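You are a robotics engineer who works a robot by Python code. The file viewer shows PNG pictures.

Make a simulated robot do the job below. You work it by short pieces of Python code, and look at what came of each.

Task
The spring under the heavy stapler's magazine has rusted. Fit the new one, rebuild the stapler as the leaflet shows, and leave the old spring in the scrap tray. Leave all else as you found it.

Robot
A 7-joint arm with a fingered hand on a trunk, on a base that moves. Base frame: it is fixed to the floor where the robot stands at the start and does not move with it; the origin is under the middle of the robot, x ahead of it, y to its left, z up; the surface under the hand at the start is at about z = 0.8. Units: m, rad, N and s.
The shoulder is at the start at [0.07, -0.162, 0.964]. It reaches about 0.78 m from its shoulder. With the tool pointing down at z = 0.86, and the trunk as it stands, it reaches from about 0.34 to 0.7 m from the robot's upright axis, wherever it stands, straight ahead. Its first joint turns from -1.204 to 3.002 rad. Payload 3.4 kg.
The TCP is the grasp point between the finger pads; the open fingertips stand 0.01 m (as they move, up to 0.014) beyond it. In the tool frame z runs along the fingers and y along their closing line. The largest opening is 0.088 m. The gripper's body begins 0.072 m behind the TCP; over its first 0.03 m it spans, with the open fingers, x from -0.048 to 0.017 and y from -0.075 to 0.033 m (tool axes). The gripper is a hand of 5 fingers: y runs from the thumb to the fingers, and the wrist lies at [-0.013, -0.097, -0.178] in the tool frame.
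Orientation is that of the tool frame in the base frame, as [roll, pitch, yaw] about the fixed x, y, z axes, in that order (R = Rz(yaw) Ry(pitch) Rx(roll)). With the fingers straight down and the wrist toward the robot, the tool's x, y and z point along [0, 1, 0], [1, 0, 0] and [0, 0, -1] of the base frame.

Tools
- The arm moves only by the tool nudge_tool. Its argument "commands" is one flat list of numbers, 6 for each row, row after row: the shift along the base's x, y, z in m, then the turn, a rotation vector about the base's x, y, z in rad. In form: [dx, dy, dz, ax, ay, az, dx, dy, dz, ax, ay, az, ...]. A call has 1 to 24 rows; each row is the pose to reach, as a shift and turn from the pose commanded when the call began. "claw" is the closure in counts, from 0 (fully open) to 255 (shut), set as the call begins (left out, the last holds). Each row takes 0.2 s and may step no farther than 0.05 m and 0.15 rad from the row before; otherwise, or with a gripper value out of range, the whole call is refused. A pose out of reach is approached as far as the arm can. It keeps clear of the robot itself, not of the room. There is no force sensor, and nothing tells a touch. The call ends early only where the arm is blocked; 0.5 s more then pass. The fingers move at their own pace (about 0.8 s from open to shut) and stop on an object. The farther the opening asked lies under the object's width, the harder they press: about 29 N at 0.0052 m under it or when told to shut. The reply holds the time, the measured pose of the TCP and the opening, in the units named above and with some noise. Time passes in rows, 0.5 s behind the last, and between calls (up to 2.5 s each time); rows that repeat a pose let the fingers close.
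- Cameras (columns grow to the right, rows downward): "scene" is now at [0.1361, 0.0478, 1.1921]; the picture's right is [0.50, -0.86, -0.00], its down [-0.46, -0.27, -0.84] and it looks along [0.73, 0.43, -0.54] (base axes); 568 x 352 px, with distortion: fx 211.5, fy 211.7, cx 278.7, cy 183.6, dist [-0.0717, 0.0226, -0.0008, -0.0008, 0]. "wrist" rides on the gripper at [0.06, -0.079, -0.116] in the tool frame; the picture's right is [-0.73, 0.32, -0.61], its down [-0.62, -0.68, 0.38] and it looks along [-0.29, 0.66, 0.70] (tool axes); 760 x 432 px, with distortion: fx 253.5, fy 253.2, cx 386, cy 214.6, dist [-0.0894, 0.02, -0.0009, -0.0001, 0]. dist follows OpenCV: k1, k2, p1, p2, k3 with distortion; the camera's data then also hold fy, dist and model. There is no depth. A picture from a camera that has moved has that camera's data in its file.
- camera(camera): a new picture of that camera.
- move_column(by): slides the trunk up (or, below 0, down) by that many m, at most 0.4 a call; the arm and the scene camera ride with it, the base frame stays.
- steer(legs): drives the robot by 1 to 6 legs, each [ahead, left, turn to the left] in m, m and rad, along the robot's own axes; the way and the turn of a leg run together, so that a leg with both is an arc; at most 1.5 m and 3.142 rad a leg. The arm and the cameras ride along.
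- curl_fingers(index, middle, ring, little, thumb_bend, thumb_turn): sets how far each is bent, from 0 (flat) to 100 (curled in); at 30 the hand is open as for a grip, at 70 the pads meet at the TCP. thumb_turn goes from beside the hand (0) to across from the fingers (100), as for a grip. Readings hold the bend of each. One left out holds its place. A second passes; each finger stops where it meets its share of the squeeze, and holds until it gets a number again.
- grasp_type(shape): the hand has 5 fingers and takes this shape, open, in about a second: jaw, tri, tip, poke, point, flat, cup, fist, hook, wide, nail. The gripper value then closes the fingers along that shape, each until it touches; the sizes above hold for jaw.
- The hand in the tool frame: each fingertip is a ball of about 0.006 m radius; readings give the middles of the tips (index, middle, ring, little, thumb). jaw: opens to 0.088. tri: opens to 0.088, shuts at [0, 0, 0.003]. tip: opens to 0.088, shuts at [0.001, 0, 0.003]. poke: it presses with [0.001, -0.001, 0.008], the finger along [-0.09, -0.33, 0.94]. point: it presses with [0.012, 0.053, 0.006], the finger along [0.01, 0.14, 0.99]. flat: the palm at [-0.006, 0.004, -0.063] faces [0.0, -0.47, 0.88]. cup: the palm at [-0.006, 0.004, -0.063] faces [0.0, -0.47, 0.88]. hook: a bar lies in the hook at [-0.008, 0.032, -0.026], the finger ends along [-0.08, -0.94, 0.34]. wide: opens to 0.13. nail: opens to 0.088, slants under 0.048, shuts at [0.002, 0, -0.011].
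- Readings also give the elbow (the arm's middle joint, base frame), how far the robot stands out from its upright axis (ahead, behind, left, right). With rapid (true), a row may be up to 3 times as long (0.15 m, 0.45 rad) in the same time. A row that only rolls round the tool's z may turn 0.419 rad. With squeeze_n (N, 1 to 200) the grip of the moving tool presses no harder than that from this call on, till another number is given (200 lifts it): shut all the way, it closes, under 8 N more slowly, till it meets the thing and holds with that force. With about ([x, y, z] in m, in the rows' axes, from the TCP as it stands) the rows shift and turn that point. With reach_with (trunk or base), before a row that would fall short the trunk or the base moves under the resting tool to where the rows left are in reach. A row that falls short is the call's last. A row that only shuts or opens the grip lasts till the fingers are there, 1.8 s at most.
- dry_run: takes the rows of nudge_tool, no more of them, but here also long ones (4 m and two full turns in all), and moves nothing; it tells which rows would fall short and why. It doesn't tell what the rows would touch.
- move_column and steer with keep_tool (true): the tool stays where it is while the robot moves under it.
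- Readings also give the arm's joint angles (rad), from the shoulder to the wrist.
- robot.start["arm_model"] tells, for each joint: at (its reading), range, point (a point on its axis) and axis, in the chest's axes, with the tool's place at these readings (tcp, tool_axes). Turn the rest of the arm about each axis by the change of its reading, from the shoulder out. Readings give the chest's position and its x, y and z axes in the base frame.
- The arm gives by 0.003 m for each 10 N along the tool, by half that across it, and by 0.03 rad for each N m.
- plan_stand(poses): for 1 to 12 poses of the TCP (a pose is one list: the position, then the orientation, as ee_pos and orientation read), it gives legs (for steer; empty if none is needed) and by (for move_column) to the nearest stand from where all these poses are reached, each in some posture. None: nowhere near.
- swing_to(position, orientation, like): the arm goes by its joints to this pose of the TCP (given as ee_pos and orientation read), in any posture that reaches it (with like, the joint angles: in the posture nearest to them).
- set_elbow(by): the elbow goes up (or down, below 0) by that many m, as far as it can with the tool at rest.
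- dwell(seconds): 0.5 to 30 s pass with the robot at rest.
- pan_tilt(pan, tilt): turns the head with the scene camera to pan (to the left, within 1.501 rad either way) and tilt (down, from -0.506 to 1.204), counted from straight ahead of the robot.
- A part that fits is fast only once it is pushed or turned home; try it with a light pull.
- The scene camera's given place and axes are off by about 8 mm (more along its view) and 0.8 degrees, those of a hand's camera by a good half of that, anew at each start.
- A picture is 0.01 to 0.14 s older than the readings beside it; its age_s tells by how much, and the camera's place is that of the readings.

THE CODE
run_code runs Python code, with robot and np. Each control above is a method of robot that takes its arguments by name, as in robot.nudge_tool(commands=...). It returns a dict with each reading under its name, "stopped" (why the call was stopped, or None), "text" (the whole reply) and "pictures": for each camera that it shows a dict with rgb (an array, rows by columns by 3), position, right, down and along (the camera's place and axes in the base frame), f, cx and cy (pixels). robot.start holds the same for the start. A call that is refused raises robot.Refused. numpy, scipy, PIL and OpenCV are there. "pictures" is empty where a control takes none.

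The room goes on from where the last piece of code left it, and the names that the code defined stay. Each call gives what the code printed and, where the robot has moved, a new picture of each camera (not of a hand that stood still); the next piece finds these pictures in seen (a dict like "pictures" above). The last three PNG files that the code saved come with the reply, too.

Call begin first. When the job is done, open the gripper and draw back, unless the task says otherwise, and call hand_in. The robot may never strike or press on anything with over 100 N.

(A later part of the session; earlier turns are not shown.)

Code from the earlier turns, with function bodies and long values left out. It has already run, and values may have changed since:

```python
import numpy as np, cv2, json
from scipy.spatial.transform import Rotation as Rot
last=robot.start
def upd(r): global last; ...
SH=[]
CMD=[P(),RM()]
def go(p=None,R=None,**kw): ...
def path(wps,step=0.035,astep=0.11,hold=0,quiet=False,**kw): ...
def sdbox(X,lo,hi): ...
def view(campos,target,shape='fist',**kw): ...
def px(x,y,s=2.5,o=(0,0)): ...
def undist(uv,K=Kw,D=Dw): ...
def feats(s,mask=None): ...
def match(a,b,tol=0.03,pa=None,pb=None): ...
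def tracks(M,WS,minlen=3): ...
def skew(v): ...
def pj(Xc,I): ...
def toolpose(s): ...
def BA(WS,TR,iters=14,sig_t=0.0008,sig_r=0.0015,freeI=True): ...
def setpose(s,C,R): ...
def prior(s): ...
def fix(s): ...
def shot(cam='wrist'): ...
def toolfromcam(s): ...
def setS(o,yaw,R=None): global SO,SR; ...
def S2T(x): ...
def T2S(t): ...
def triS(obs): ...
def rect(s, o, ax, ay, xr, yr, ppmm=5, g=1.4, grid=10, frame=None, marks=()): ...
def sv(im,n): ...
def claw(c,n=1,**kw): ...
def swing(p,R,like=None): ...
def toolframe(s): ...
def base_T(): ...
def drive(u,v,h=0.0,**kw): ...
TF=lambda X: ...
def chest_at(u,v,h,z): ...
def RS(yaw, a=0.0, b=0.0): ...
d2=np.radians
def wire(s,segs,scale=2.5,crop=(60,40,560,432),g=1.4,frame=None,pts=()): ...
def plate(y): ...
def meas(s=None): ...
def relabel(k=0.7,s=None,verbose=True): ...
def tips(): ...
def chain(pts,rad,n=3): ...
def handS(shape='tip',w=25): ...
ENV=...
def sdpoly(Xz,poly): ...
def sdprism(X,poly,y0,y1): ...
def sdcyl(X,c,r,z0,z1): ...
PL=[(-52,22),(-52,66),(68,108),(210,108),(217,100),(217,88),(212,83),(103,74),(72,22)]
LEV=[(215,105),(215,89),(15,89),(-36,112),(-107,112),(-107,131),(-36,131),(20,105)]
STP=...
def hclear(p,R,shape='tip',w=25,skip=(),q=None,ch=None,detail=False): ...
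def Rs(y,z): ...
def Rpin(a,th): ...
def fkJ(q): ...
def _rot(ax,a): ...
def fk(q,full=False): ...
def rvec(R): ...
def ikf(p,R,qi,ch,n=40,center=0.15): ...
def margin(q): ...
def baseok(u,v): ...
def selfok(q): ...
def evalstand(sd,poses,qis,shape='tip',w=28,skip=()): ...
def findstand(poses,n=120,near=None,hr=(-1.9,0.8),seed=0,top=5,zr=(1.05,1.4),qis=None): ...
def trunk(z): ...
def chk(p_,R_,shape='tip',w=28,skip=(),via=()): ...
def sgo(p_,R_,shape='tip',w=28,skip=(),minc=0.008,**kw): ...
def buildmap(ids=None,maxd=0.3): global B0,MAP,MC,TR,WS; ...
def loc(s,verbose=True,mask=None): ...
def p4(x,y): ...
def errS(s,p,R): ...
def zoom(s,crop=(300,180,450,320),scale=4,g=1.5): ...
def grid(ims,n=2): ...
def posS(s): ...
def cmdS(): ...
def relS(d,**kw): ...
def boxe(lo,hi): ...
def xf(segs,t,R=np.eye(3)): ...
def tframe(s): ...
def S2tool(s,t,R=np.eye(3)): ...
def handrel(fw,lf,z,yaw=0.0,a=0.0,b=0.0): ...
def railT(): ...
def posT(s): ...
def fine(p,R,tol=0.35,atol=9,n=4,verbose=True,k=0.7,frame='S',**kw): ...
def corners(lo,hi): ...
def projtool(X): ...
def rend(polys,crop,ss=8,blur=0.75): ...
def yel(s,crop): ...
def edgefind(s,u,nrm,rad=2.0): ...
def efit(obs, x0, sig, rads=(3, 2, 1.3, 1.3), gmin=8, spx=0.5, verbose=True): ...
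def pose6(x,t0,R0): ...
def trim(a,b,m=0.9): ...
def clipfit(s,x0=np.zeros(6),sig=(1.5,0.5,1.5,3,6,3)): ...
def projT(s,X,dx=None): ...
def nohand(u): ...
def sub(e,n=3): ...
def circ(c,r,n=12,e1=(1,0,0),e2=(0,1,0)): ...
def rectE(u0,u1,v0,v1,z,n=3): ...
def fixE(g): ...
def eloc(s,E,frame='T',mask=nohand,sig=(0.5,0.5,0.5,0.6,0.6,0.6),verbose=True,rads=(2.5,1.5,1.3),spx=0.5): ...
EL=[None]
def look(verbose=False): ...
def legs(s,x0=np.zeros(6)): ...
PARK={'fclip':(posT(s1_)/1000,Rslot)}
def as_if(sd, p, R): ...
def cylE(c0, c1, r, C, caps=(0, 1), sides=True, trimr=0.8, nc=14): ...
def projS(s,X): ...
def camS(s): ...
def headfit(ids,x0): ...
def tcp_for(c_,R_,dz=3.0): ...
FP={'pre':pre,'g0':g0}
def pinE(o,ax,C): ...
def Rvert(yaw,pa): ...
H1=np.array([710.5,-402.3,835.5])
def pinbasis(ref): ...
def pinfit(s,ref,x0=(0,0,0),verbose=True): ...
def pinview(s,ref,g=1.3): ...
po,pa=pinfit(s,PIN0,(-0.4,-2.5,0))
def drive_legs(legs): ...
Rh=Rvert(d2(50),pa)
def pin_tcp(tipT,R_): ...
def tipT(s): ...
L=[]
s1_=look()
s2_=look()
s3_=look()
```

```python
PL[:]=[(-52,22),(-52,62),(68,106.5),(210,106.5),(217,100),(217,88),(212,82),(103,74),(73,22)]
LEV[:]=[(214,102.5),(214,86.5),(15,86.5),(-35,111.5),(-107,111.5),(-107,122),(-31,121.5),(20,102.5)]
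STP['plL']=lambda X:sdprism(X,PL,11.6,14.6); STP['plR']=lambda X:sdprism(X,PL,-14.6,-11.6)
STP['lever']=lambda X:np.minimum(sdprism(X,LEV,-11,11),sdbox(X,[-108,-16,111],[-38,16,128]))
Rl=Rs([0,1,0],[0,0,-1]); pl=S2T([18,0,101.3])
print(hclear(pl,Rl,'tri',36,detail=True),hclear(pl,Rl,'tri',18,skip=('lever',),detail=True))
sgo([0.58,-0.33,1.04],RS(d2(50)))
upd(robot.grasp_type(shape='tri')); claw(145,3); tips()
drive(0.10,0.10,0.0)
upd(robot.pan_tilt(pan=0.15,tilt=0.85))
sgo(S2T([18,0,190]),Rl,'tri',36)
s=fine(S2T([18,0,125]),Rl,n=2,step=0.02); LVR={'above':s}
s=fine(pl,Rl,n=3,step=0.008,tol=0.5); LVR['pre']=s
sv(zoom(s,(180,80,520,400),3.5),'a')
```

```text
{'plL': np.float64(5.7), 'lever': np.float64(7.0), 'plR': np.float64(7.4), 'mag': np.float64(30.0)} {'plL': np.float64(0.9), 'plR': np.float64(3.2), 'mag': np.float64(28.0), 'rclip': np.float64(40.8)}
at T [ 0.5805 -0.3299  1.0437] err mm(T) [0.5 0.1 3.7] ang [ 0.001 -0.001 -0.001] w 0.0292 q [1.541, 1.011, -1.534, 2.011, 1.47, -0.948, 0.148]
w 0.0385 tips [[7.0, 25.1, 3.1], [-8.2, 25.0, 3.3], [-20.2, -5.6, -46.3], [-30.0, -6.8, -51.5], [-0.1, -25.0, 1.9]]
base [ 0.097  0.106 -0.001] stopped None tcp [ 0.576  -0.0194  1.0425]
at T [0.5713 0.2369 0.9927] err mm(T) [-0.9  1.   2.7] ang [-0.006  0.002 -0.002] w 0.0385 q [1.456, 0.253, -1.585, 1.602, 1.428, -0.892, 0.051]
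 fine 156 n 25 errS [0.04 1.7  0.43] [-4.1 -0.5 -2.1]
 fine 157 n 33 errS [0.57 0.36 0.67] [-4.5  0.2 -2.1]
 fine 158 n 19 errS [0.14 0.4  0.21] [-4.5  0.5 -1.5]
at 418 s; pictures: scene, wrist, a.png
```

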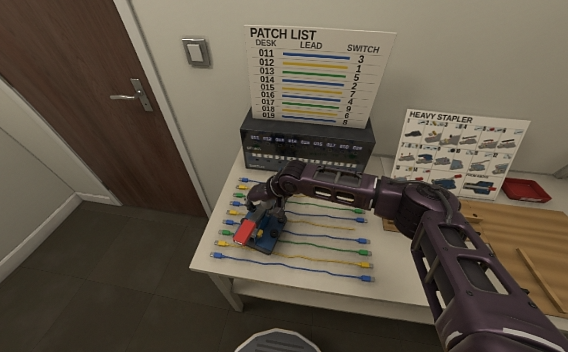

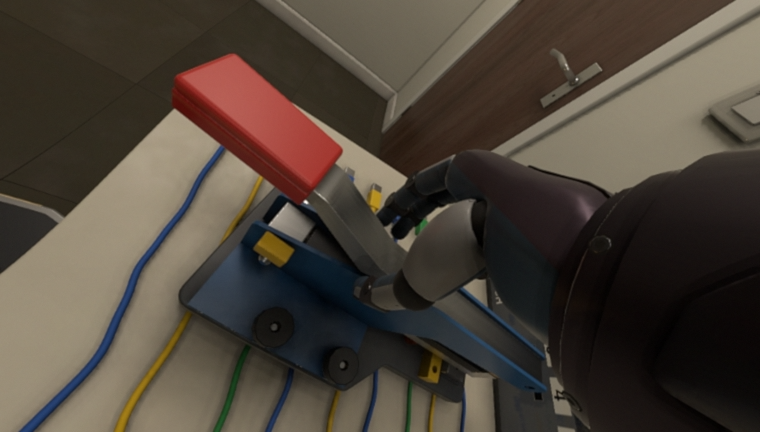

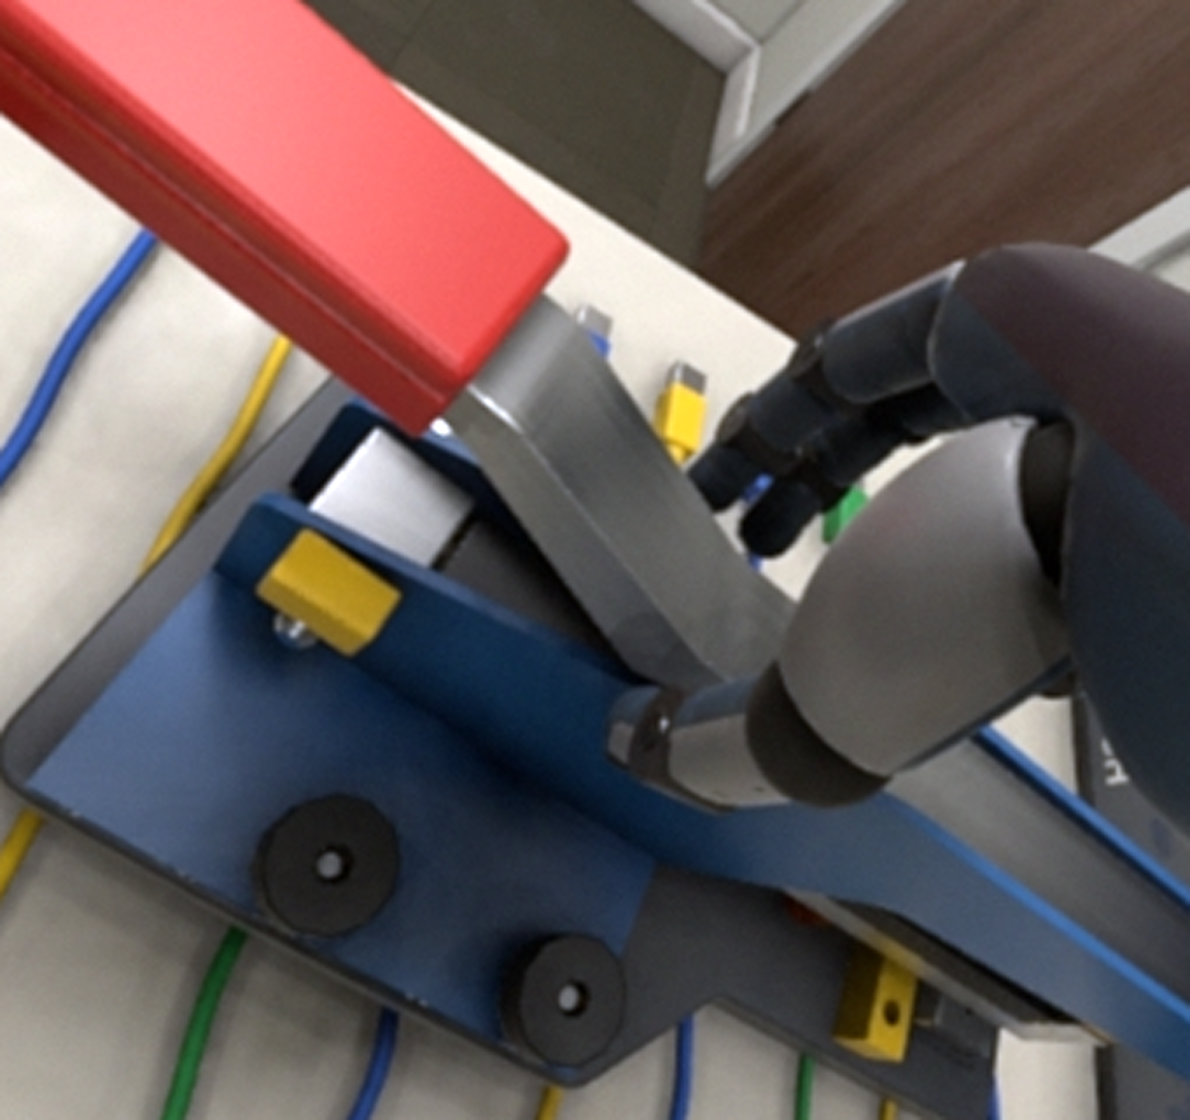

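```python
def red(s,box=(0,0,420,260)):
    im=s['rgb'][box[1]:box[3],box[0]:box[2]].astype(float); m=(im[...,0]>1.9*im[...,1]+8)&(im[...,0]>45)&(im[...,2]>0.6*im[...,1])
    n,lb,stt,cen=cv2.connectedComponentsWithStats(m.astype(np.uint8)); k=1+stt[1:,4].argmax(); return (cen[k]+box[:2]).round(1),stt[k,4]
claw(255,5,squeeze_n=200); tips(); g0=look(); LVR['g0']=g0; print(posS(g0),red(LVR['pre']),red(g0))
L=[g0]
for d_ in (1.5,1.5,2,3):
    relS([0,0,d_],step=0.002,hold=1,quiet=True); s=look(); L.append(s); print(posS(s).round(1),cmdS().round(1),last['grip_width'],red(s))
tips()
sv(grid([zoom(x_,(160,40,580,420),1.8) for x_ in (L[0],L[-1])]),'a')
```

```text
w 0.0166 tips [[3.6, 14.5, 3.1], [-4.3, 14.1, 2.7], [-21.3, -7.7, -51.7], [-30.3, -6.9, -57.7], [-0.3, -15.0, 1.8]]
[ 17.938    0.2831 101.2362] (array([262.3, 128.9]), np.int32(10690)) (array([262.9, 128.4]), np.int32(10931))
[ 18.1   0.7 102.3] [ 18.   -0.  102.8] 0.0168 (array([265.6, 127.3]), np.int32(11099))
[ 18.2  -0.1 104.1] [ 18.   -0.  104.3] 0.0168 (array([267.2, 127.6]), np.int32(11046))
[ 18.   -0.2 105.8] [ 18.   -0.  106.3] 0.0172 (array([265.5, 128.8]), np.int32(11465))
[ 18.5  -0.6 108.9] [ 18.   -0.  109.3] 0.0147 (array([265.4, 122.2]), np.int32(12055))
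w 0.0147 tips [[10.5, 13.9, 2.9], [-12.3, 14.8, 2.3], [-21.4, -4.7, -54.7], [-31.6, -5.7, -59.8], [-2.0, -14.4, 1.8]]
at 424 s; pictures: scene, wrist, a.png
```

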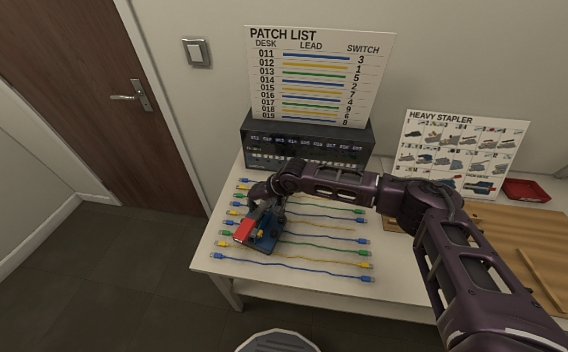

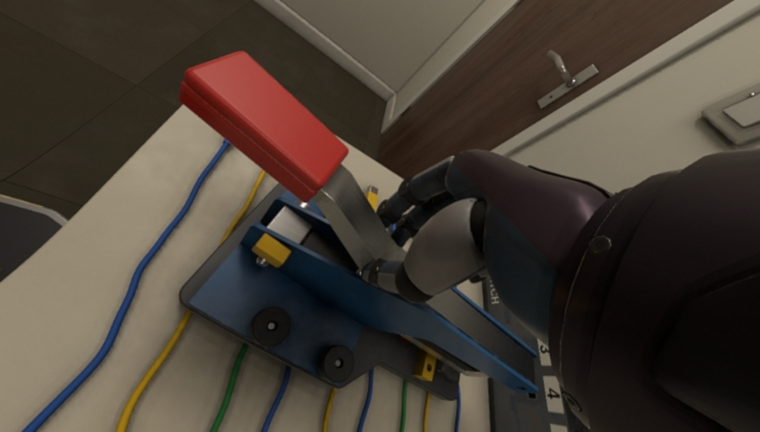

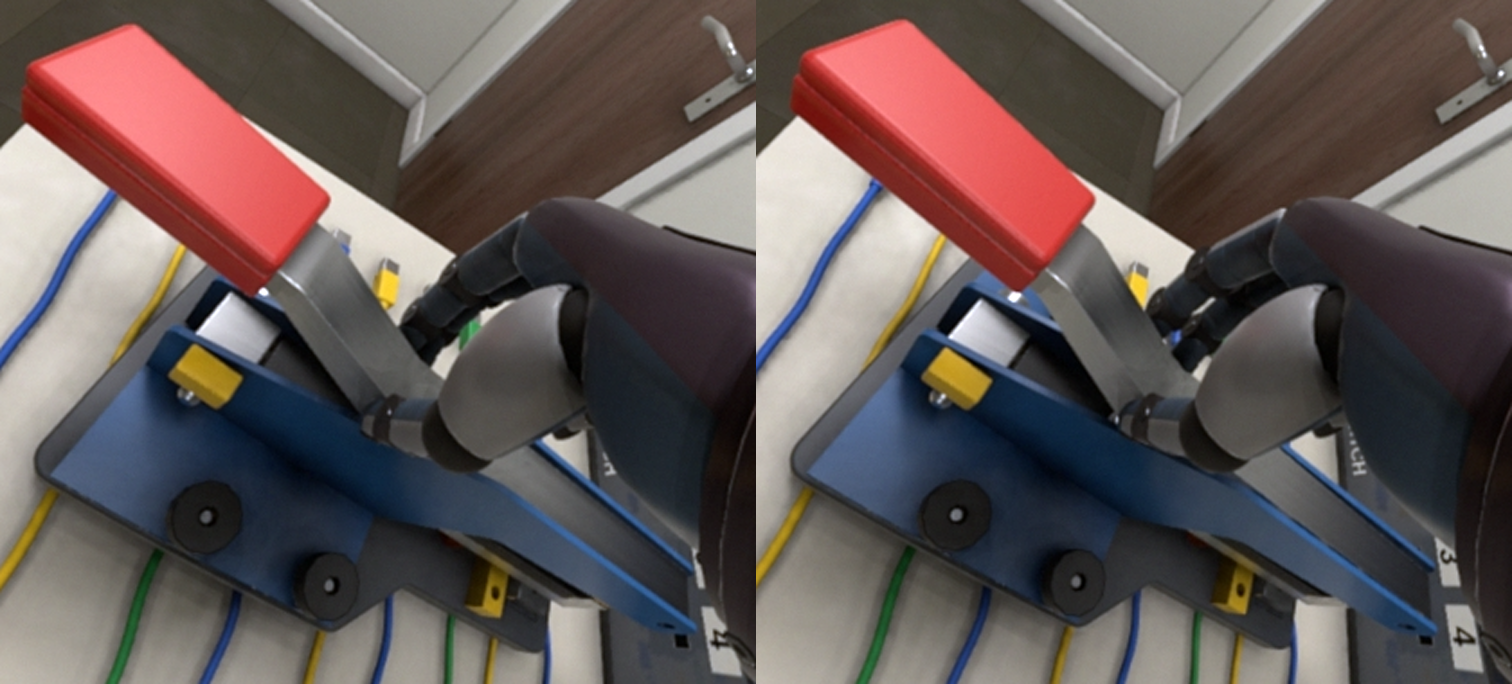

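```python
def gripE(g):
    x0,x1,yl,yr,zt,zb=g[:6]
    E=sub(trim((x0,yl,zt),(x1,yl,zt),4),3)+sub(trim((x0,yr,zb),(x1,yr,zb),4),3)+[trim((x0,yl,zt),(x0,yr,zt),4),trim((x1,yl,zt),(x1,yr,zt),4),trim((x0,yr,zt),(x0,yr,zb),3),trim((x1,yr,zt),(x1,yr,zb),3)]
    E+=sub(trim((-31,11,121.5),(5,11,108),2),2)+sub(trim((-35,-11,111.5),(5,-11,91.5),2),2)
    return np.array(E)
LG=efit([(s,(lambda g,s=s:projS(s,gripE(g)[:10]).reshape(-1,2,2)),None) for s in (SH[64],SH[68],SH[65],LVR['above'],LVR['pre'])],[-108,-38.5,16,-16,127,111],[1.5]*6,rads=(5,3,2,1.5))
LE=gripE(LG)
def partfit(s,E,x0=np.zeros(6),piv=(18,0,98),sig=(2,1,3,2,3,1),rads=(6,4,2.5,1.5),mask=None,verbose=True):
    piv=np.array(piv,float)
    def tf(x,X): return (np.array(X)-piv)@Rot.from_rotvec(np.radians(x[3:])).as_matrix().T+piv+x[:3]
    x=efit([(s,lambda x:projS(s,tf(x,E.reshape(-1,3))).reshape(-1,2,2),mask)],x0,sig,rads=rads,verbose=verbose)
    return x,(lambda X: tf(x,X))
x=np.zeros(6)
for s in L:
    x,tf=partfit(s,LE,np.r_[0,0,posS(s)[2]-101.3,0,x[4],0]); print('   nose',tf([204.5,0,95]).round(1))
sv(wire(s,list(tf(LE))+[tf([(20,11,102.5),(214,11,102.5),(214,-11,102.5),(20,-11,102.5)])],3,(160,40,580,420)),'a')
```

```text
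fit [-105.38  -37.77   16.3   -16.83  128.92  113.28] sd [0.06 0.04 0.08 0.06 0.08 0.09] n 982 med 0.21
fit [ 0.27 -0.13  0.77  0.69 -0.33  0.16] sd [0.12 0.38 0.45 0.32 0.22 0.17] n 322 med 0.23
   nose [204.8   0.4  96.8]
fit [ 1.49 -0.02  2.52  0.72 -0.55 -0.74] sd [0.11 0.4  0.44 0.31 0.21 0.17] n 320 med 0.2
   nose [206.   -2.4  99.3]
fit [ 1.61 -0.69  4.46  0.92 -0.05 -0.6 ] sd [0.11 0.39 0.41 0.31 0.2  0.17] n 328 med 0.15
   nose [206.1  -2.6  99.6]
fit [ 1.68 -1.02  5.7   0.71  0.28  0.18] sd [0.11 0.39 0.42 0.31 0.21 0.17] n 329 med 0.16
   nose [206.2  -0.4  99.8]
fit [ 1.84 -0.28  8.32 -0.93  1.06 -0.32] sd [0.11 0.4  0.4  0.29 0.2  0.18] n 328 med 0.14
   nose [206.2  -1.4  99.9]
at 424 s; pictures: a.png
```

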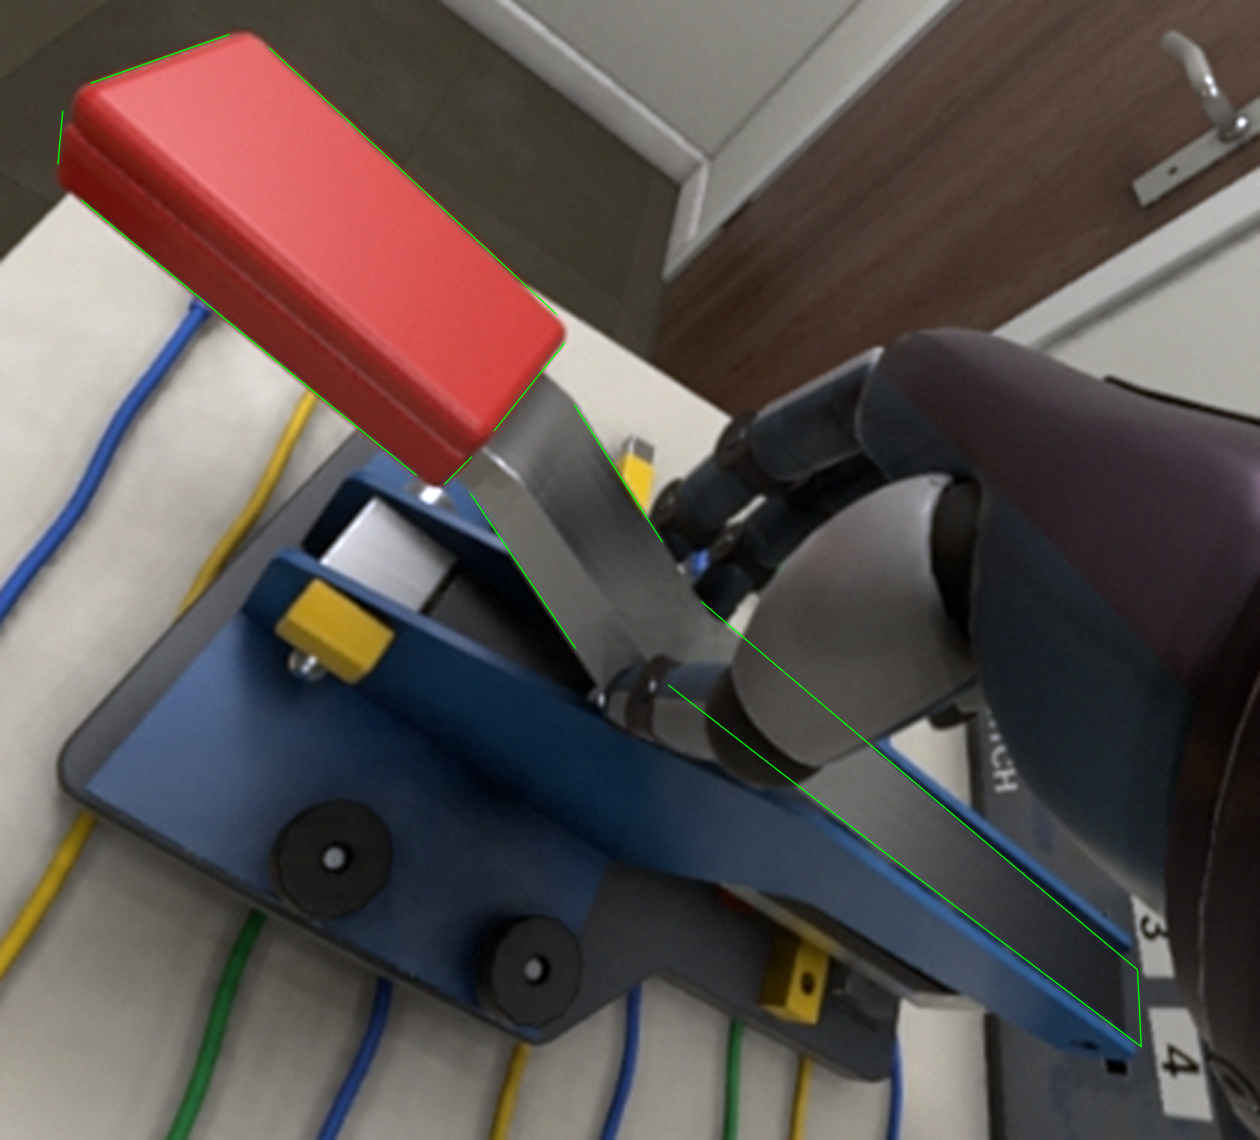

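```python
L=[]
for d_ in (4,5,6):
    relS([0,0,d_],step=0.002,hold=1,quiet=True); s=look(); L.append(s); print(posS(s).round(1),last['grip_width'],(np.array(last['fingertips'])[[0,1,4]]*1000).round(1).tolist())
    x,tf=partfit(s,LE,np.r_[x[0],x[1],x[2]+d_,x[3],x[4]+0.5,x[5]]); print('   nose',tf([204.5,0,95]).round(1))
sv(wire(s,list(tf(LE))+[tf([(20,11,102.5),(214,11,102.5),(214,-11,102.5),(20,-11,102.5)])],3,(160,40,580,420)),'a')
```

```text
[ 17.9  -0.3 112.4] 0.0143 [[7.6, 13.8, 3.6], [-6.6, 13.8, 3.0], [-1.4, -14.8, 2.3]]
fit [ 1.68 -0.53 11.85 -0.77  2.13 -1.02] sd [0.11 0.4  0.39 0.29 0.19 0.18] n 330 med 0.15
   nose [205.9  -3.9 100. ]
[ 18.    0.  117.7] 0.0139 [[7.6, 13.8, 3.6], [-5.3, 14.0, 3.0], [0.1, -15.4, 1.5]]
fit [ 0.55 -0.34 17.22 -0.48  3.86 -0.9 ] sd [0.11 0.38 0.36 0.27 0.19 0.17] n 331 med 0.11
   nose [204.4  -3.3  99.7]
[ 18.3   0.3 124.1] 0.0144 [[7.6, 13.8, 3.6], [-10.0, 13.8, 2.4], [0.1, -15.4, 1.5]]
fit [ 2.03  0.1  23.42 -0.41  5.7  -1.45] sd [0.12 0.38 0.36 0.26 0.19 0.18] n 333 med 0.11
   nose [205.3  -4.7  99.9]
at 427 s; pictures: scene, wrist, a.png
```

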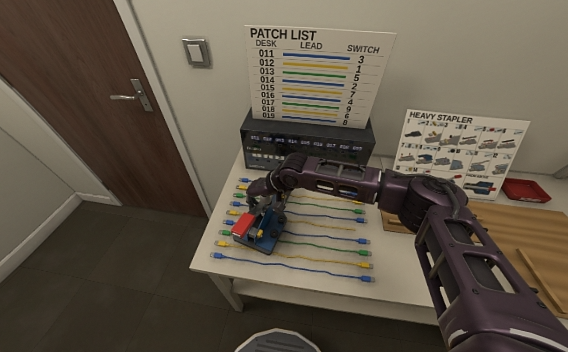

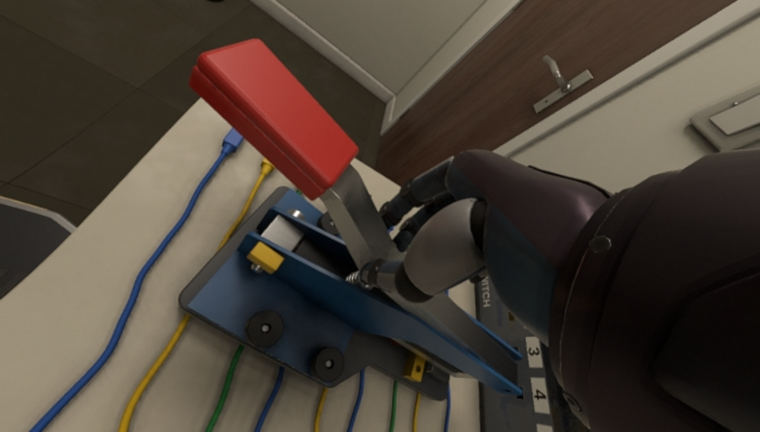

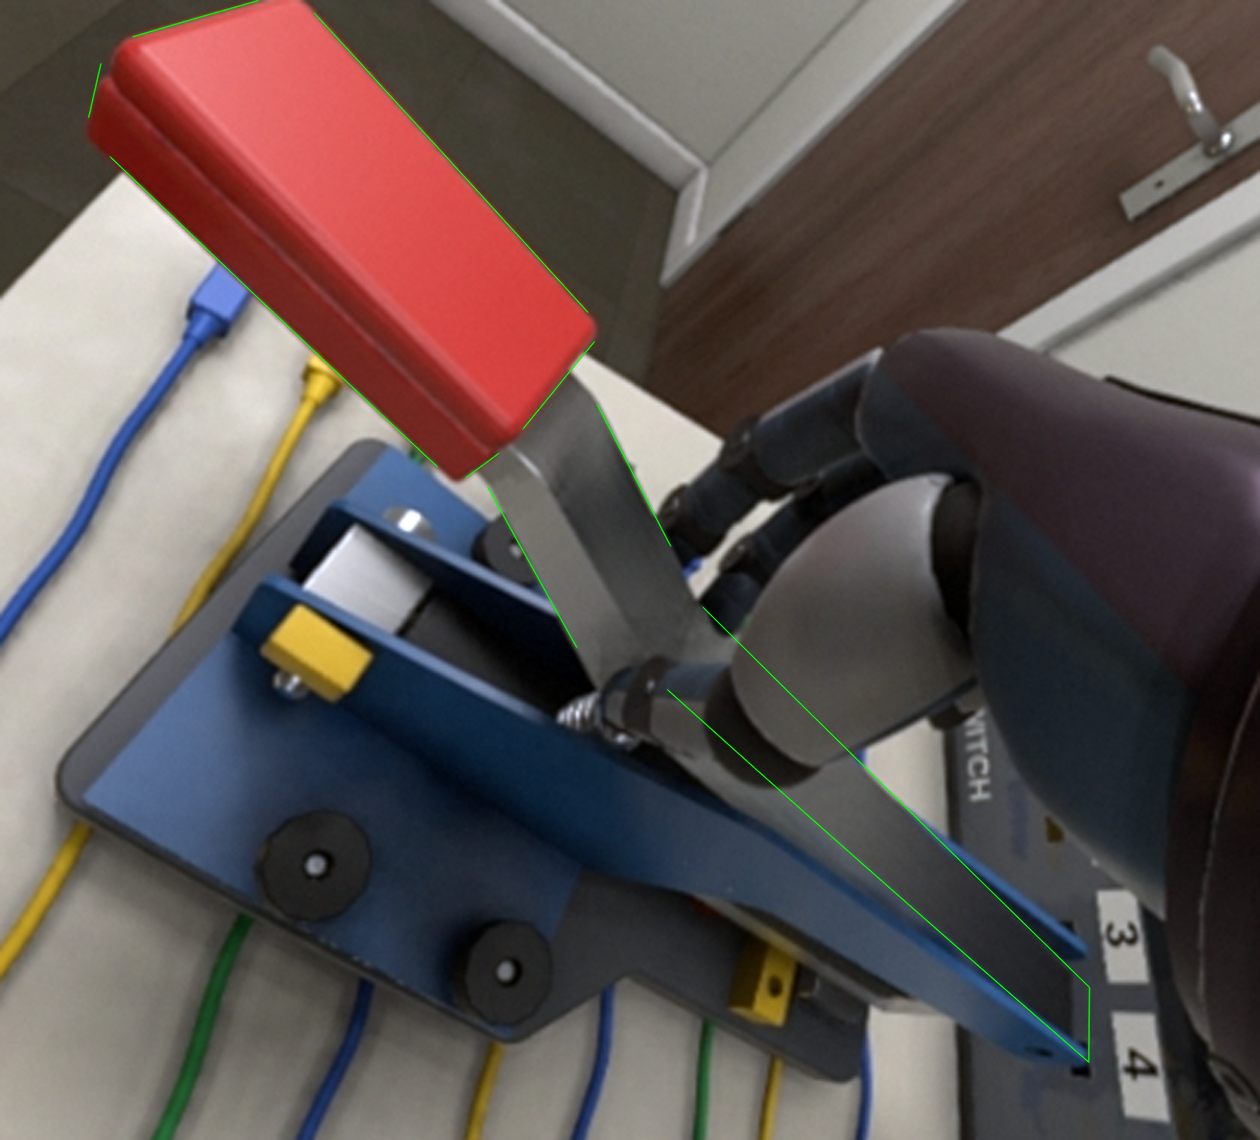

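```python
def levrep(s,x0):
    x,tf=partfit(s,LE,x0); print('   tcp',posS(s).round(1),'nose',tf([204.5,0,95]).round(1),(np.array(last['fingertips'])[[0,1,4]]*1000).round(1).tolist()); return x,tf
relS([0,0,-10],step=0.003,hold=1,quiet=True); s=look(); x,tf=levrep(s,np.r_[x[0],x[1],x[2]-10,x[3],x[4]-3,x[5]])
relS([-13,0,0],step=0.003,hold=1,quiet=True); s=look(); x,tf=levrep(s,x+[-13,0,0,0,0,0])
relS([-13,0,0],step=0.003,hold=1,quiet=True); s=look(); x,tf=levrep(s,x+[-13,0,0,0,0,0])
sv(wire(s,list(tf(LE))+[tf([(20,11,102.5),(213,11,102.5),(213,-11,102.5),(20,-11,102.5)])],3,(160,40,580,420)),'a')
```

```text
fit [ 1.53 -0.39 13.18  0.55  2.74 -1.69] sd [0.11 0.39 0.37 0.29 0.19 0.17] n 330 med 0.12
   tcp [ 18.6   0.  113.9] nose [205.6  -5.8  99.2] [[7.1, 13.4, 2.6], [-10.6, 14.1, 1.7], [1.2, -16.0, 2.6]]
fit [-14.03  -0.87  13.3    1.5    1.6   -0.84] sd [0.13 0.45 0.43 0.35 0.22 0.19] n 314 med 0.24
   tcp [  5.1  -0.3 114.1] nose [190.3  -3.5 103.1] [[9.9, 12.5, 3.1], [-7.2, 14.2, 2.5], [1.2, -15.8, 1.6]]
fit [-28.19  -1.19  14.27  -0.44   2.47   0.4 ] sd [0.12 0.37 0.37 0.28 0.19 0.16] n 339 med 0.13
   tcp [ -8.4  -0.1 114.9] nose [176.    0.1 101.2] [[9.9, 12.5, 3.1], [-7.2, 14.2, 2.5], [1.2, -15.8, 1.6]]
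at 431 s; pictures: scene, wrist, a.png
```

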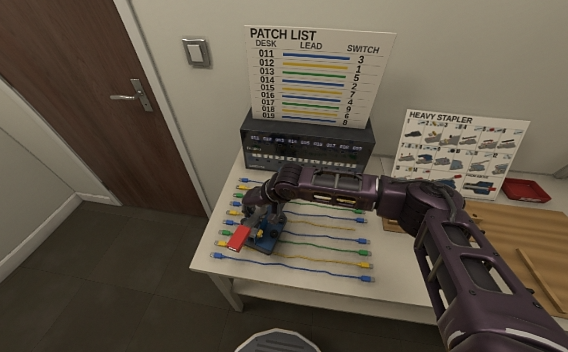

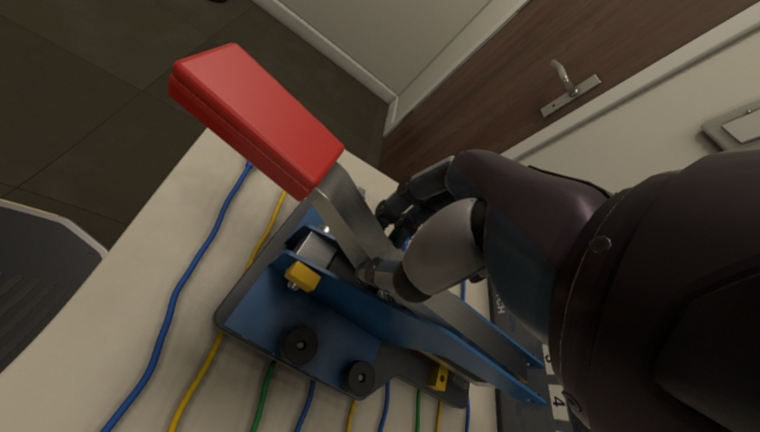

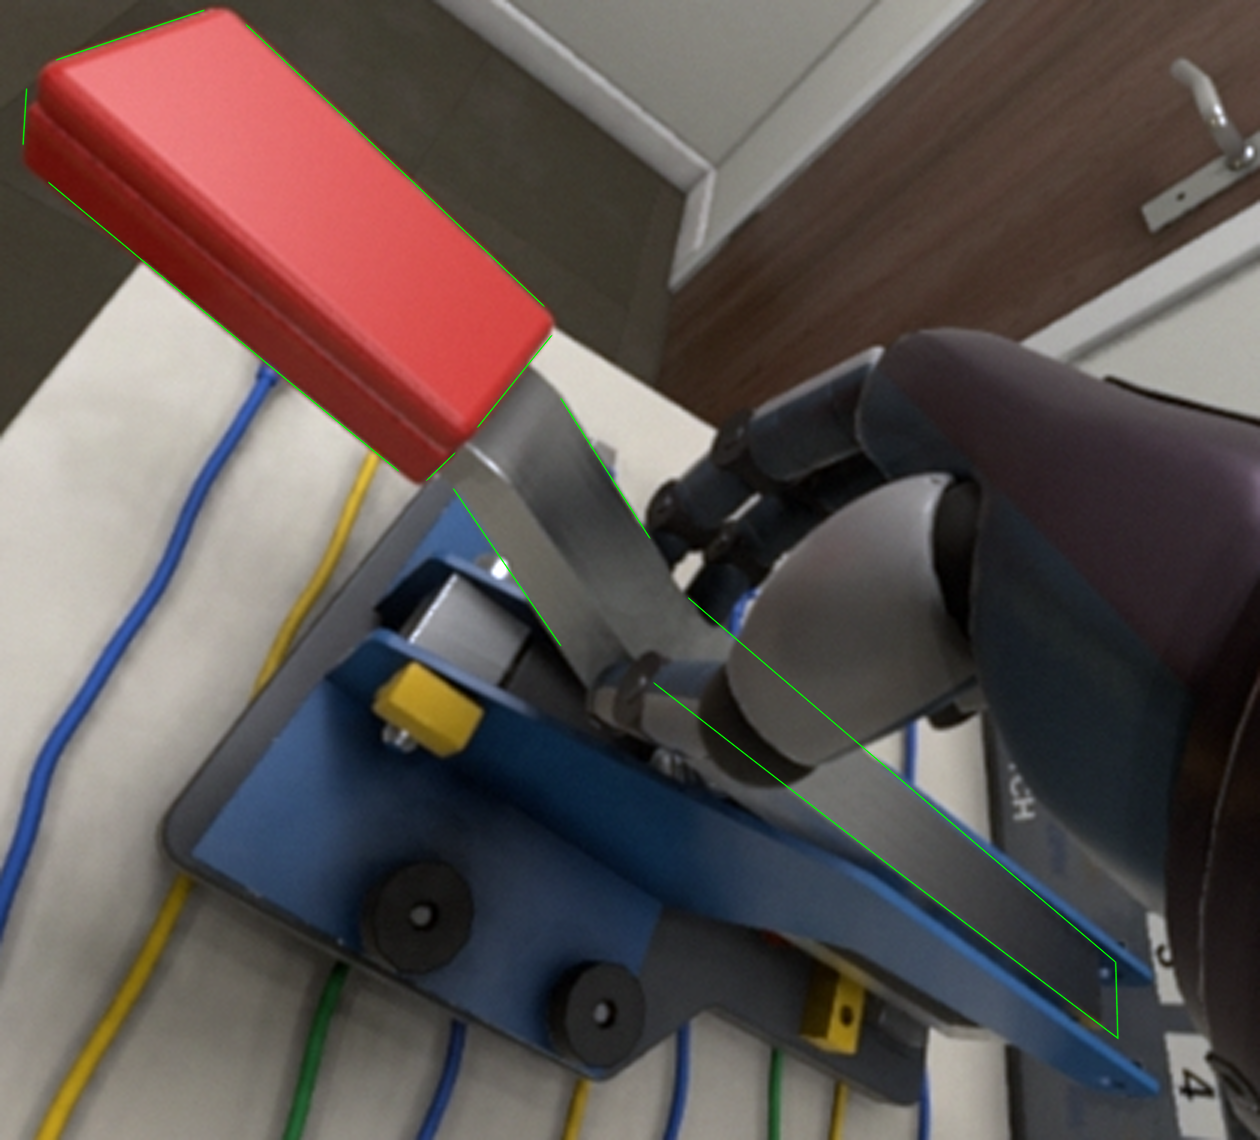

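```python
relS([3,0,0],step=0.002,hold=1,quiet=True); s=look(); x,tf=levrep(s,x+[3,0,0,0,0,0])
relS([0,0,-9],step=0.002,hold=1,quiet=True); s=look(); x,tf=levrep(s,x+[0,0,-9,0,-2,0])
relS([0,0,-3.5],step=0.002,hold=1,quiet=True); s=look(); x,tf=levrep(s,x+[0,0,-3.5,0,-1,0]); print(cmdS())
claw(145,5,squeeze_n=20); s=look(); x,tf=levrep(s,x)
sv(wire(s,list(tf(LE))+[tf([(20,11,102.5),(213,11,102.5),(213,-11,102.5),(20,-11,102.5)])],3,(160,40,580,420)),'a')
```

```text
fit [-25.43  -1.36  14.18  -0.52   2.44   0.4 ] sd [0.12 0.37 0.37 0.28 0.19 0.16] n 338 med 0.12
   tcp [ -5.6  -0.3 114.8] nose [178.8  -0.1 101.2] [[9.9, 12.5, 3.1], [-7.2, 14.2, 2.5], [1.2, -15.8, 1.6]]
fit [-25.74  -0.51   6.29  -0.67   0.12   0.19] sd [0.11 0.36 0.39 0.29 0.19 0.16] n 332 med 0.11
   tcp [ -6.1   0.9 106.8] nose [178.7   0.1 100.9] [[9.9, 12.5, 3.1], [-7.2, 14.2, 2.5], [1.2, -15.8, 1.6]]
fit [-25.33  -1.08   2.09   0.18  -0.81   0.78] sd [0.11 0.37 0.4  0.3  0.19 0.16] n 323 med 0.1
   tcp [ -5.1   0.4 102.5] nose [179.2   1.5  99.7] [[9.9, 12.5, 3.1], [-5.8, 14.2, 2.2], [1.2, -15.8, 1.6]]
[ -5.   -0.  101.8]
fit [-24.91  -1.29   1.4    0.95  -1.05   0.71] sd [0.11 0.37 0.4  0.32 0.2  0.16] n 321 med 0.11
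   tcp [ -5.    0.3 101.9] nose [179.6   1.   99.8] [[8.1, 25.1, 2.5], [-7.6, 24.5, 3.5], [-0.1, -25.7, 2.0]]
at 436 s; pictures: scene, wrist, a.png
```

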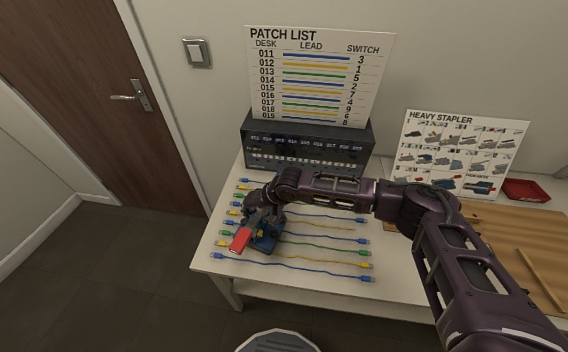

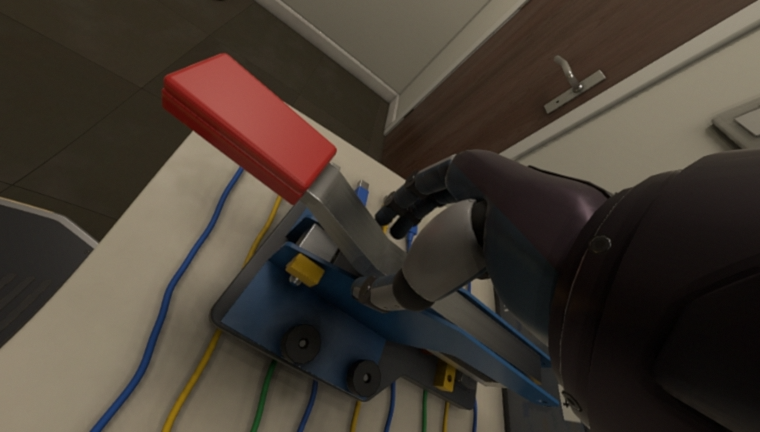

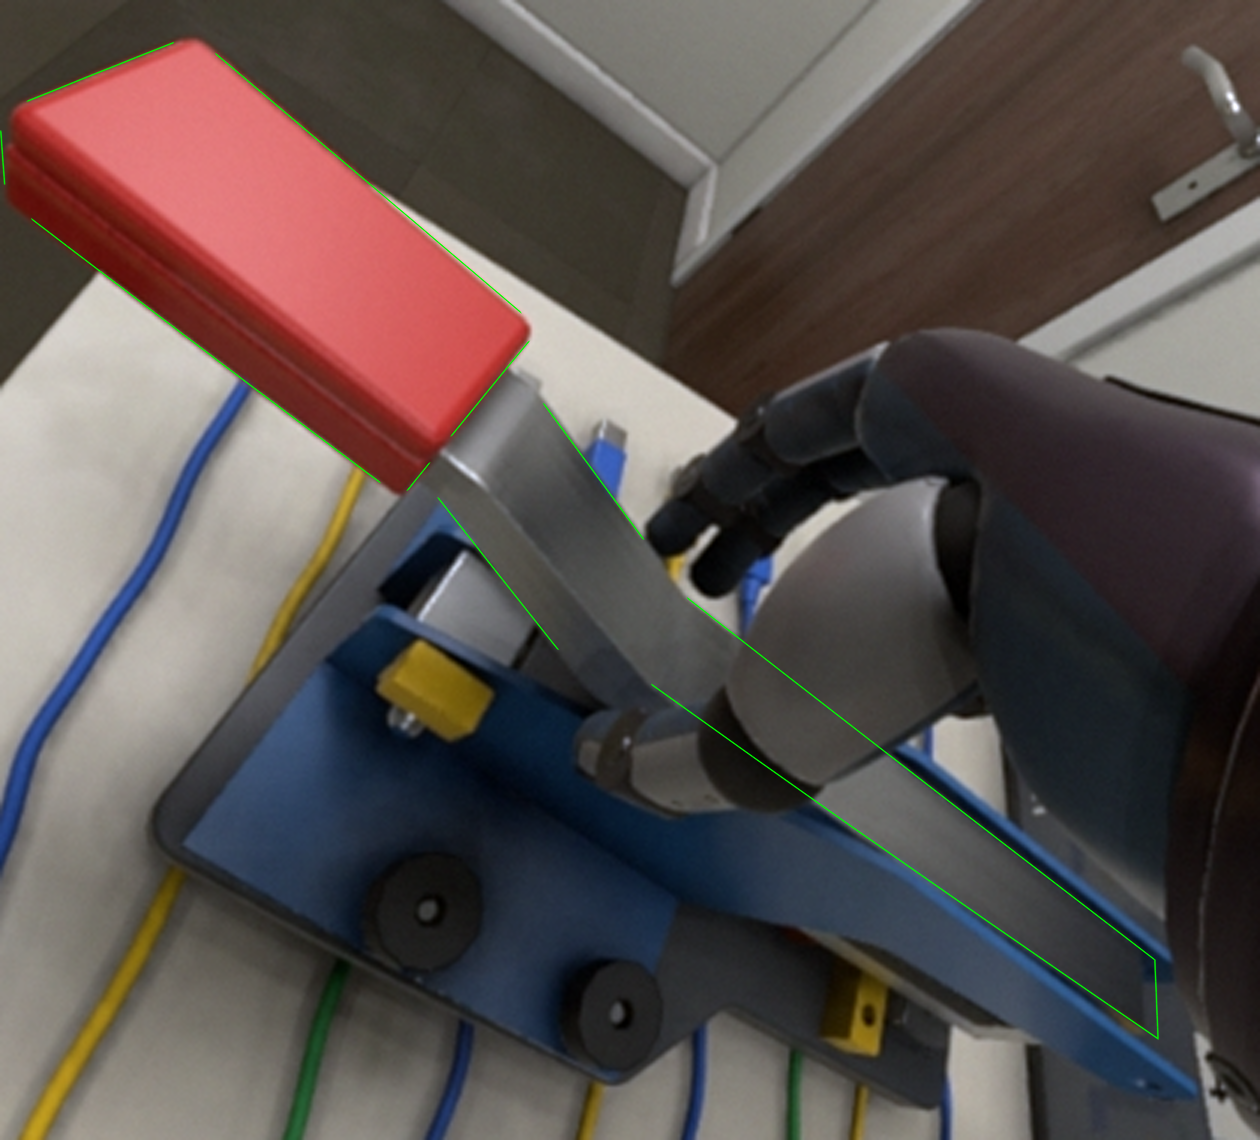

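```python
LVR['shift_rest']=s
s=fine(S2T([20,0,101.3]),Rl,n=3,step=0.008,tol=0.5); LVR['pre2']=s; x,tf=levrep(s,x)
claw(255,5,squeeze_n=20); s=look(); LVR['g1']=s; x,tf=levrep(s,x)
for d_ in (3,5,7):
    relS([0,0,d_],step=0.002,hold=1,quiet=True); s=look(); x,tf=levrep(s,x+[0,0,d_,0,0.2,0])
sv(wire(s,list(tf(LE))+[tf([(20,11,102.5),(213,11,102.5),(213,-11,102.5),(20,-11,102.5)])],3,(100,20,580,420)),'a')
```

```text
fine 174 n 19 errS [ 1.33  0.61 -0.03] [-3.6  0.8 -1.5]
 fine 175 n 11 errS [-0.8   0.17 -0.16] [-2.7  0.7 -1.4]
 fine 176 n 14 errS [-0.42  0.35 -0.24] [-2.8  0.6 -1.8]
fit [-23.82  -2.05   2.3    0.29  -1.24   0.56] sd [0.14 0.31 0.36 0.26 0.15 0.12] n 362 med 0.15
   tcp [ 19.6   0.3 101.1] nose [180.7  -0.2 101.3] [[8.1, 25.1, 2.5], [-7.6, 24.5, 3.5], [-0.1, -25.7, 2.0]]
fit [-21.11  -4.42   6.51  -0.44  -1.78  -1.33] sd [0.15 0.38 0.39 0.31 0.15 0.15] n 244 med 0.13
   tcp [ 19.8   1.3 101.5] nose [183.3  -8.7 107.3] [[7.9, 13.7, 2.6], [-6.1, 16.7, 3.3], [-0.1, -15.3, 1.6]]
fit [-21.65  -1.72   4.2   -4.57  -0.6   -0.39] sd [0.16 0.38 0.4  0.27 0.17 0.14] n 360 med 0.13
   tcp [ 19.9   1.2 101.9] nose [182.9  -3.2 101.2] [[7.7, 15.3, 4.0], [-6.1, 16.7, 3.3], [-0.1, -15.3, 1.6]]
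fit [-21.85  -3.07  11.21  -2.06   1.15   0.39] sd [0.17 0.38 0.39 0.28 0.17 0.14] n 355 med 0.17
   tcp [ 19.8  -0.2 108.7] nose [182.6  -2.  102.5] [[7.9, 13.5, 2.2], [-6.3, 15.2, 4.7], [-0.1, -15.3, 1.6]]
fit [-22.83  -3.14  20.35  -2.11   3.02   0.61] sd [0.19 0.43 0.42 0.34 0.19 0.15] n 344 med 0.14
   tcp [ 19.5  -0.4 116.8] nose [181.2  -1.4 105.5] [[7.9, 13.5, 2.2], [-6.3, 15.2, 4.7], [-0.3, -14.5, 1.8]]
at 444 s; pictures: scene, wrist, a.png
```

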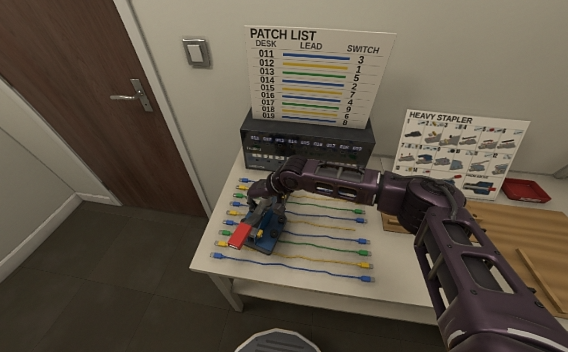

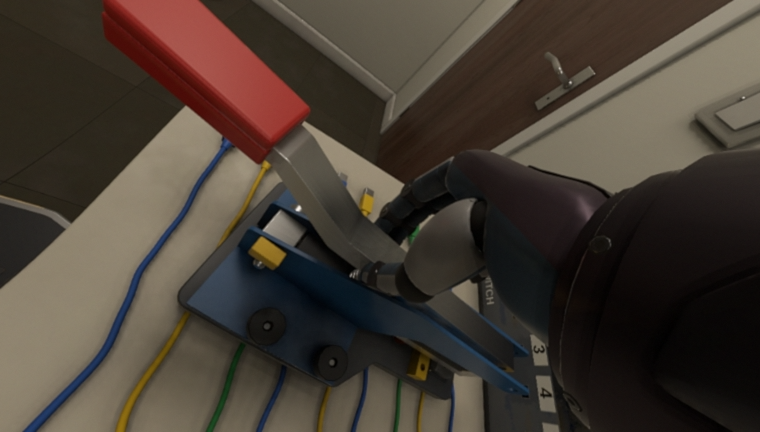

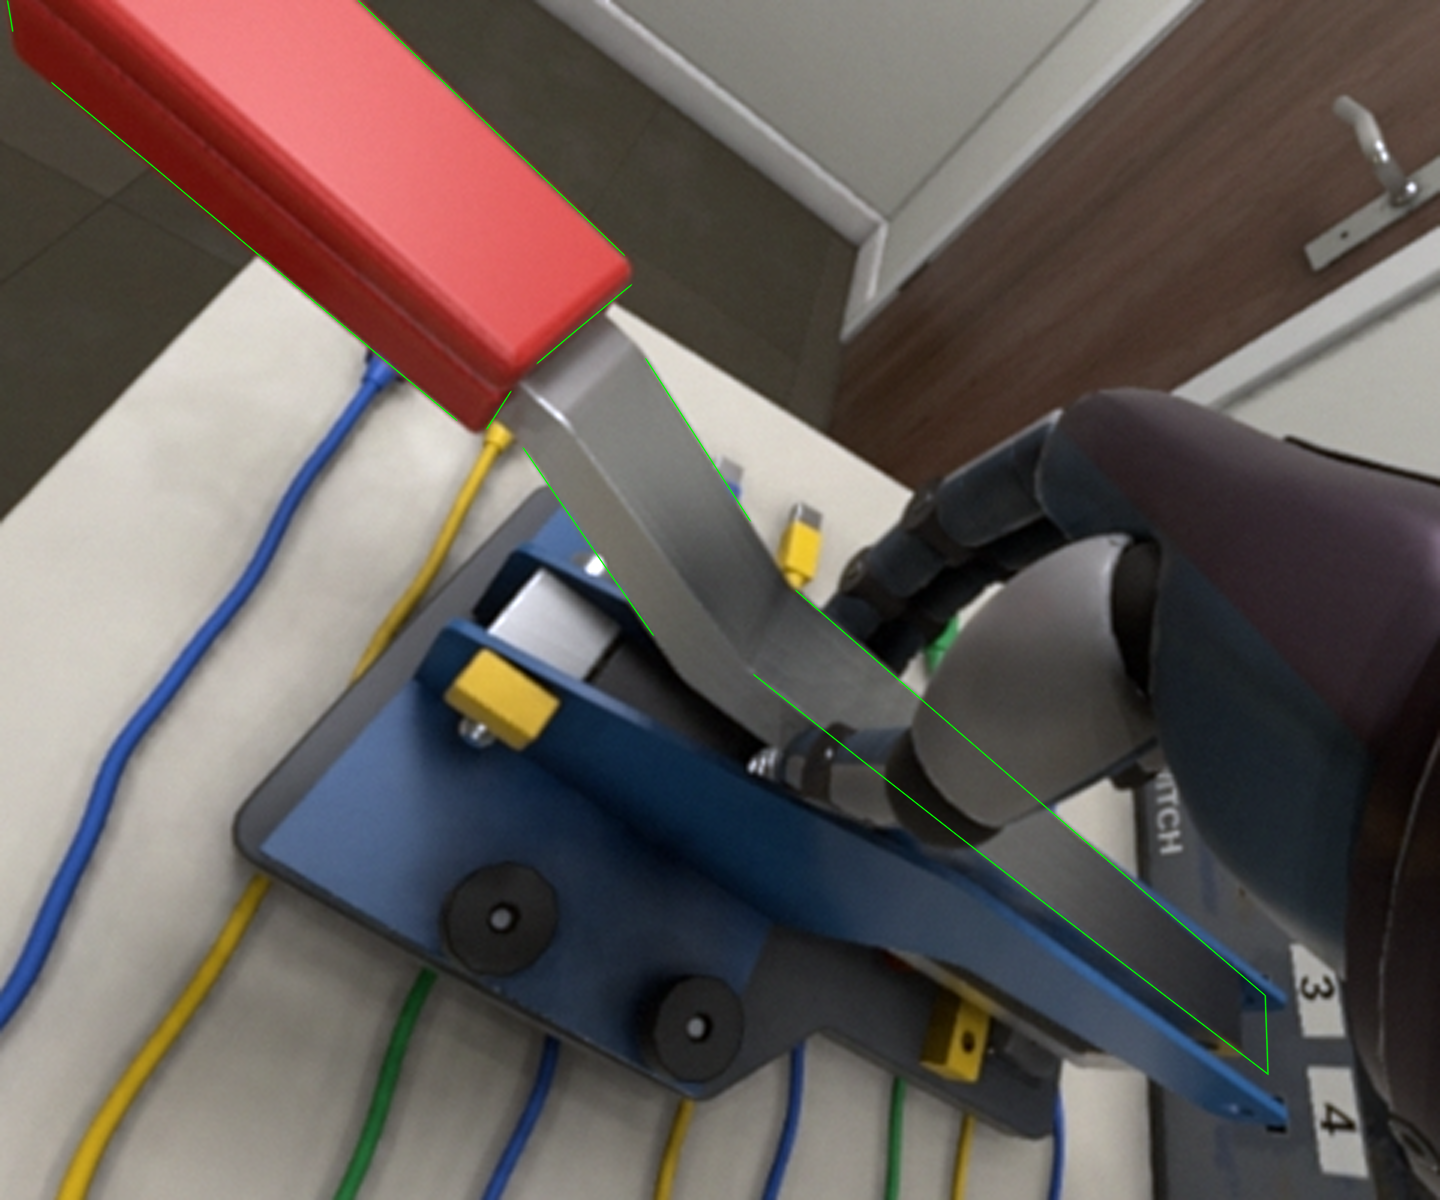

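```python
def levE(g):
    x0,x1,yl,yr,zt,zb,zl,ztop,xn,zb2,zr=g
    E=sub(trim((x0,yl,zt),(x1,yl,zt),4),3)+sub(trim((x0,yr,zb),(x1,yr,zb),4),3)+[trim((x0,yl,zt),(x0,yr,zt),4),trim((x1,yl,zt),(x1,yr,zt),4),trim((x0,yr,zt),(x0,yr,zb),3),trim((x1,yr,zt),(x1,yr,zb),3)]
    E+=sub(trim((-31,11,121.5+zl),(8,11,107+zl),2),2)+sub(trim((-35,-11,111.5+zb2),(8,-11,90+zb2),2),2)
    E+=sub([(125,11,ztop),(210,11,ztop)],4)+[[(xn,9,ztop),(xn,-5,ztop)]]
    return np.array(E)
def hm2(u): return not cv2.pointPolygonTest(np.array([(352,262),(385,205),(455,140),(760,140),(760,432),(562,432),(548,345),(487,283),(420,308),(352,302)],np.int32),(float(u[0]),float(u[1])),False)>0
g_=efit([(s,(lambda g,s=s:projS(s,levE(g)).reshape(-1,2,2)),hm2) for s in (SH[64],SH[68],LVR['above'],LVR['pre'])],list(LG)+[0,102.5,213,0,0],[1]*11,rads=(3,2,1.5))
LE=levE(g_)
def levrep(s,x0,rads=(5,3,2,1.5)):
    x,tf=partfit(s,LE,x0,mask=hm2,verbose=False,rads=rads); print('x',x.round(1),'tcp',posS(s).round(1),'nose',tf([204.5,0,95]).round(1),(np.array(s['fingertips'])[[0,1,4]]*1000).round(1).tolist()); return x,tf
levrep(LVR['pre'],np.zeros(6)); levrep(LVR['shift_rest'],np.r_[-25,0,0,0,0,0]); levrep(LVR['pre2'],np.r_[-25,0,0,0,0,0])
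x,tf=levrep(s,np.r_[-24,0,17,0,4.5,0])
for d_ in (6,8):
    relS([0,0,d_],step=0.002,hold=1,quiet=True); s=look(); x,tf=levrep(s,x+[0,0,d_,0,0.7,0])
sv(wire(s,list(tf(LE)),3,(100,20,580,420)),'a')
```

```text
fit [-105.62  -37.82   16.55  -16.41  128.59  112.19    1.7   106.03  209.5     0.22    0.  ] sd [0.08 0.05 0.11 0.08 0.12 0.17 0.09 0.14 0.46 0.09 1.  ] n 1218 med 0.21
x [-0.2  1.5 -0.6  0.1  0.2  0.8] tcp [ 18.1   0.4 101.5] nose [204.3   4.3  93.7] [[7.0, 25.1, 3.1], [-8.2, 25.0, 3.3], [-0.1, -25.0, 1.9]]
x [-25.4   0.3  -0.7   0.4  -0.1   1.5] tcp [ -5.    0.3 101.9] nose [179.    5.4  94.6] [[8.1, 25.1, 2.5], [-7.6, 24.5, 3.5], [-0.1, -25.7, 2.0]]
x [-24.6   0.2  -0.3  -0.1   0.    1.7] tcp [ 19.6   0.3 101.1] nose [179.8   5.6  94.6] [[8.1, 25.1, 2.5], [-7.6, 24.5, 3.5], [-0.1, -25.7, 2.0]]
x [-24.7  -1.   17.1  -1.9   4.7   1.4] tcp [ 19.5  -0.4 116.8] nose [178.9   3.1  96.9] [[7.9, 13.5, 2.2], [-6.3, 15.2, 4.7], [-0.3, -14.5, 1.8]]
x [-23.6  -2.3  23.9  -1.8   4.5   1.1] tcp [ 20.6  -1.3 123.6] nose [180.1   0.9 104.1] [[7.9, 13.5, 2.2], [-6.0, 14.6, 3.8], [-0.3, -14.5, 1.8]]
x [-24.2  -2.   31.2  -2.    4.6   1.6] tcp [ 20.2  -0.6 130.9] nose [179.4   3.  111.3] [[8.0, 14.1, 2.9], [-5.3, 14.7, 2.7], [0.1, -15.9, 2.5]]
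at 446 s; pictures: scene, wrist, a.png
```

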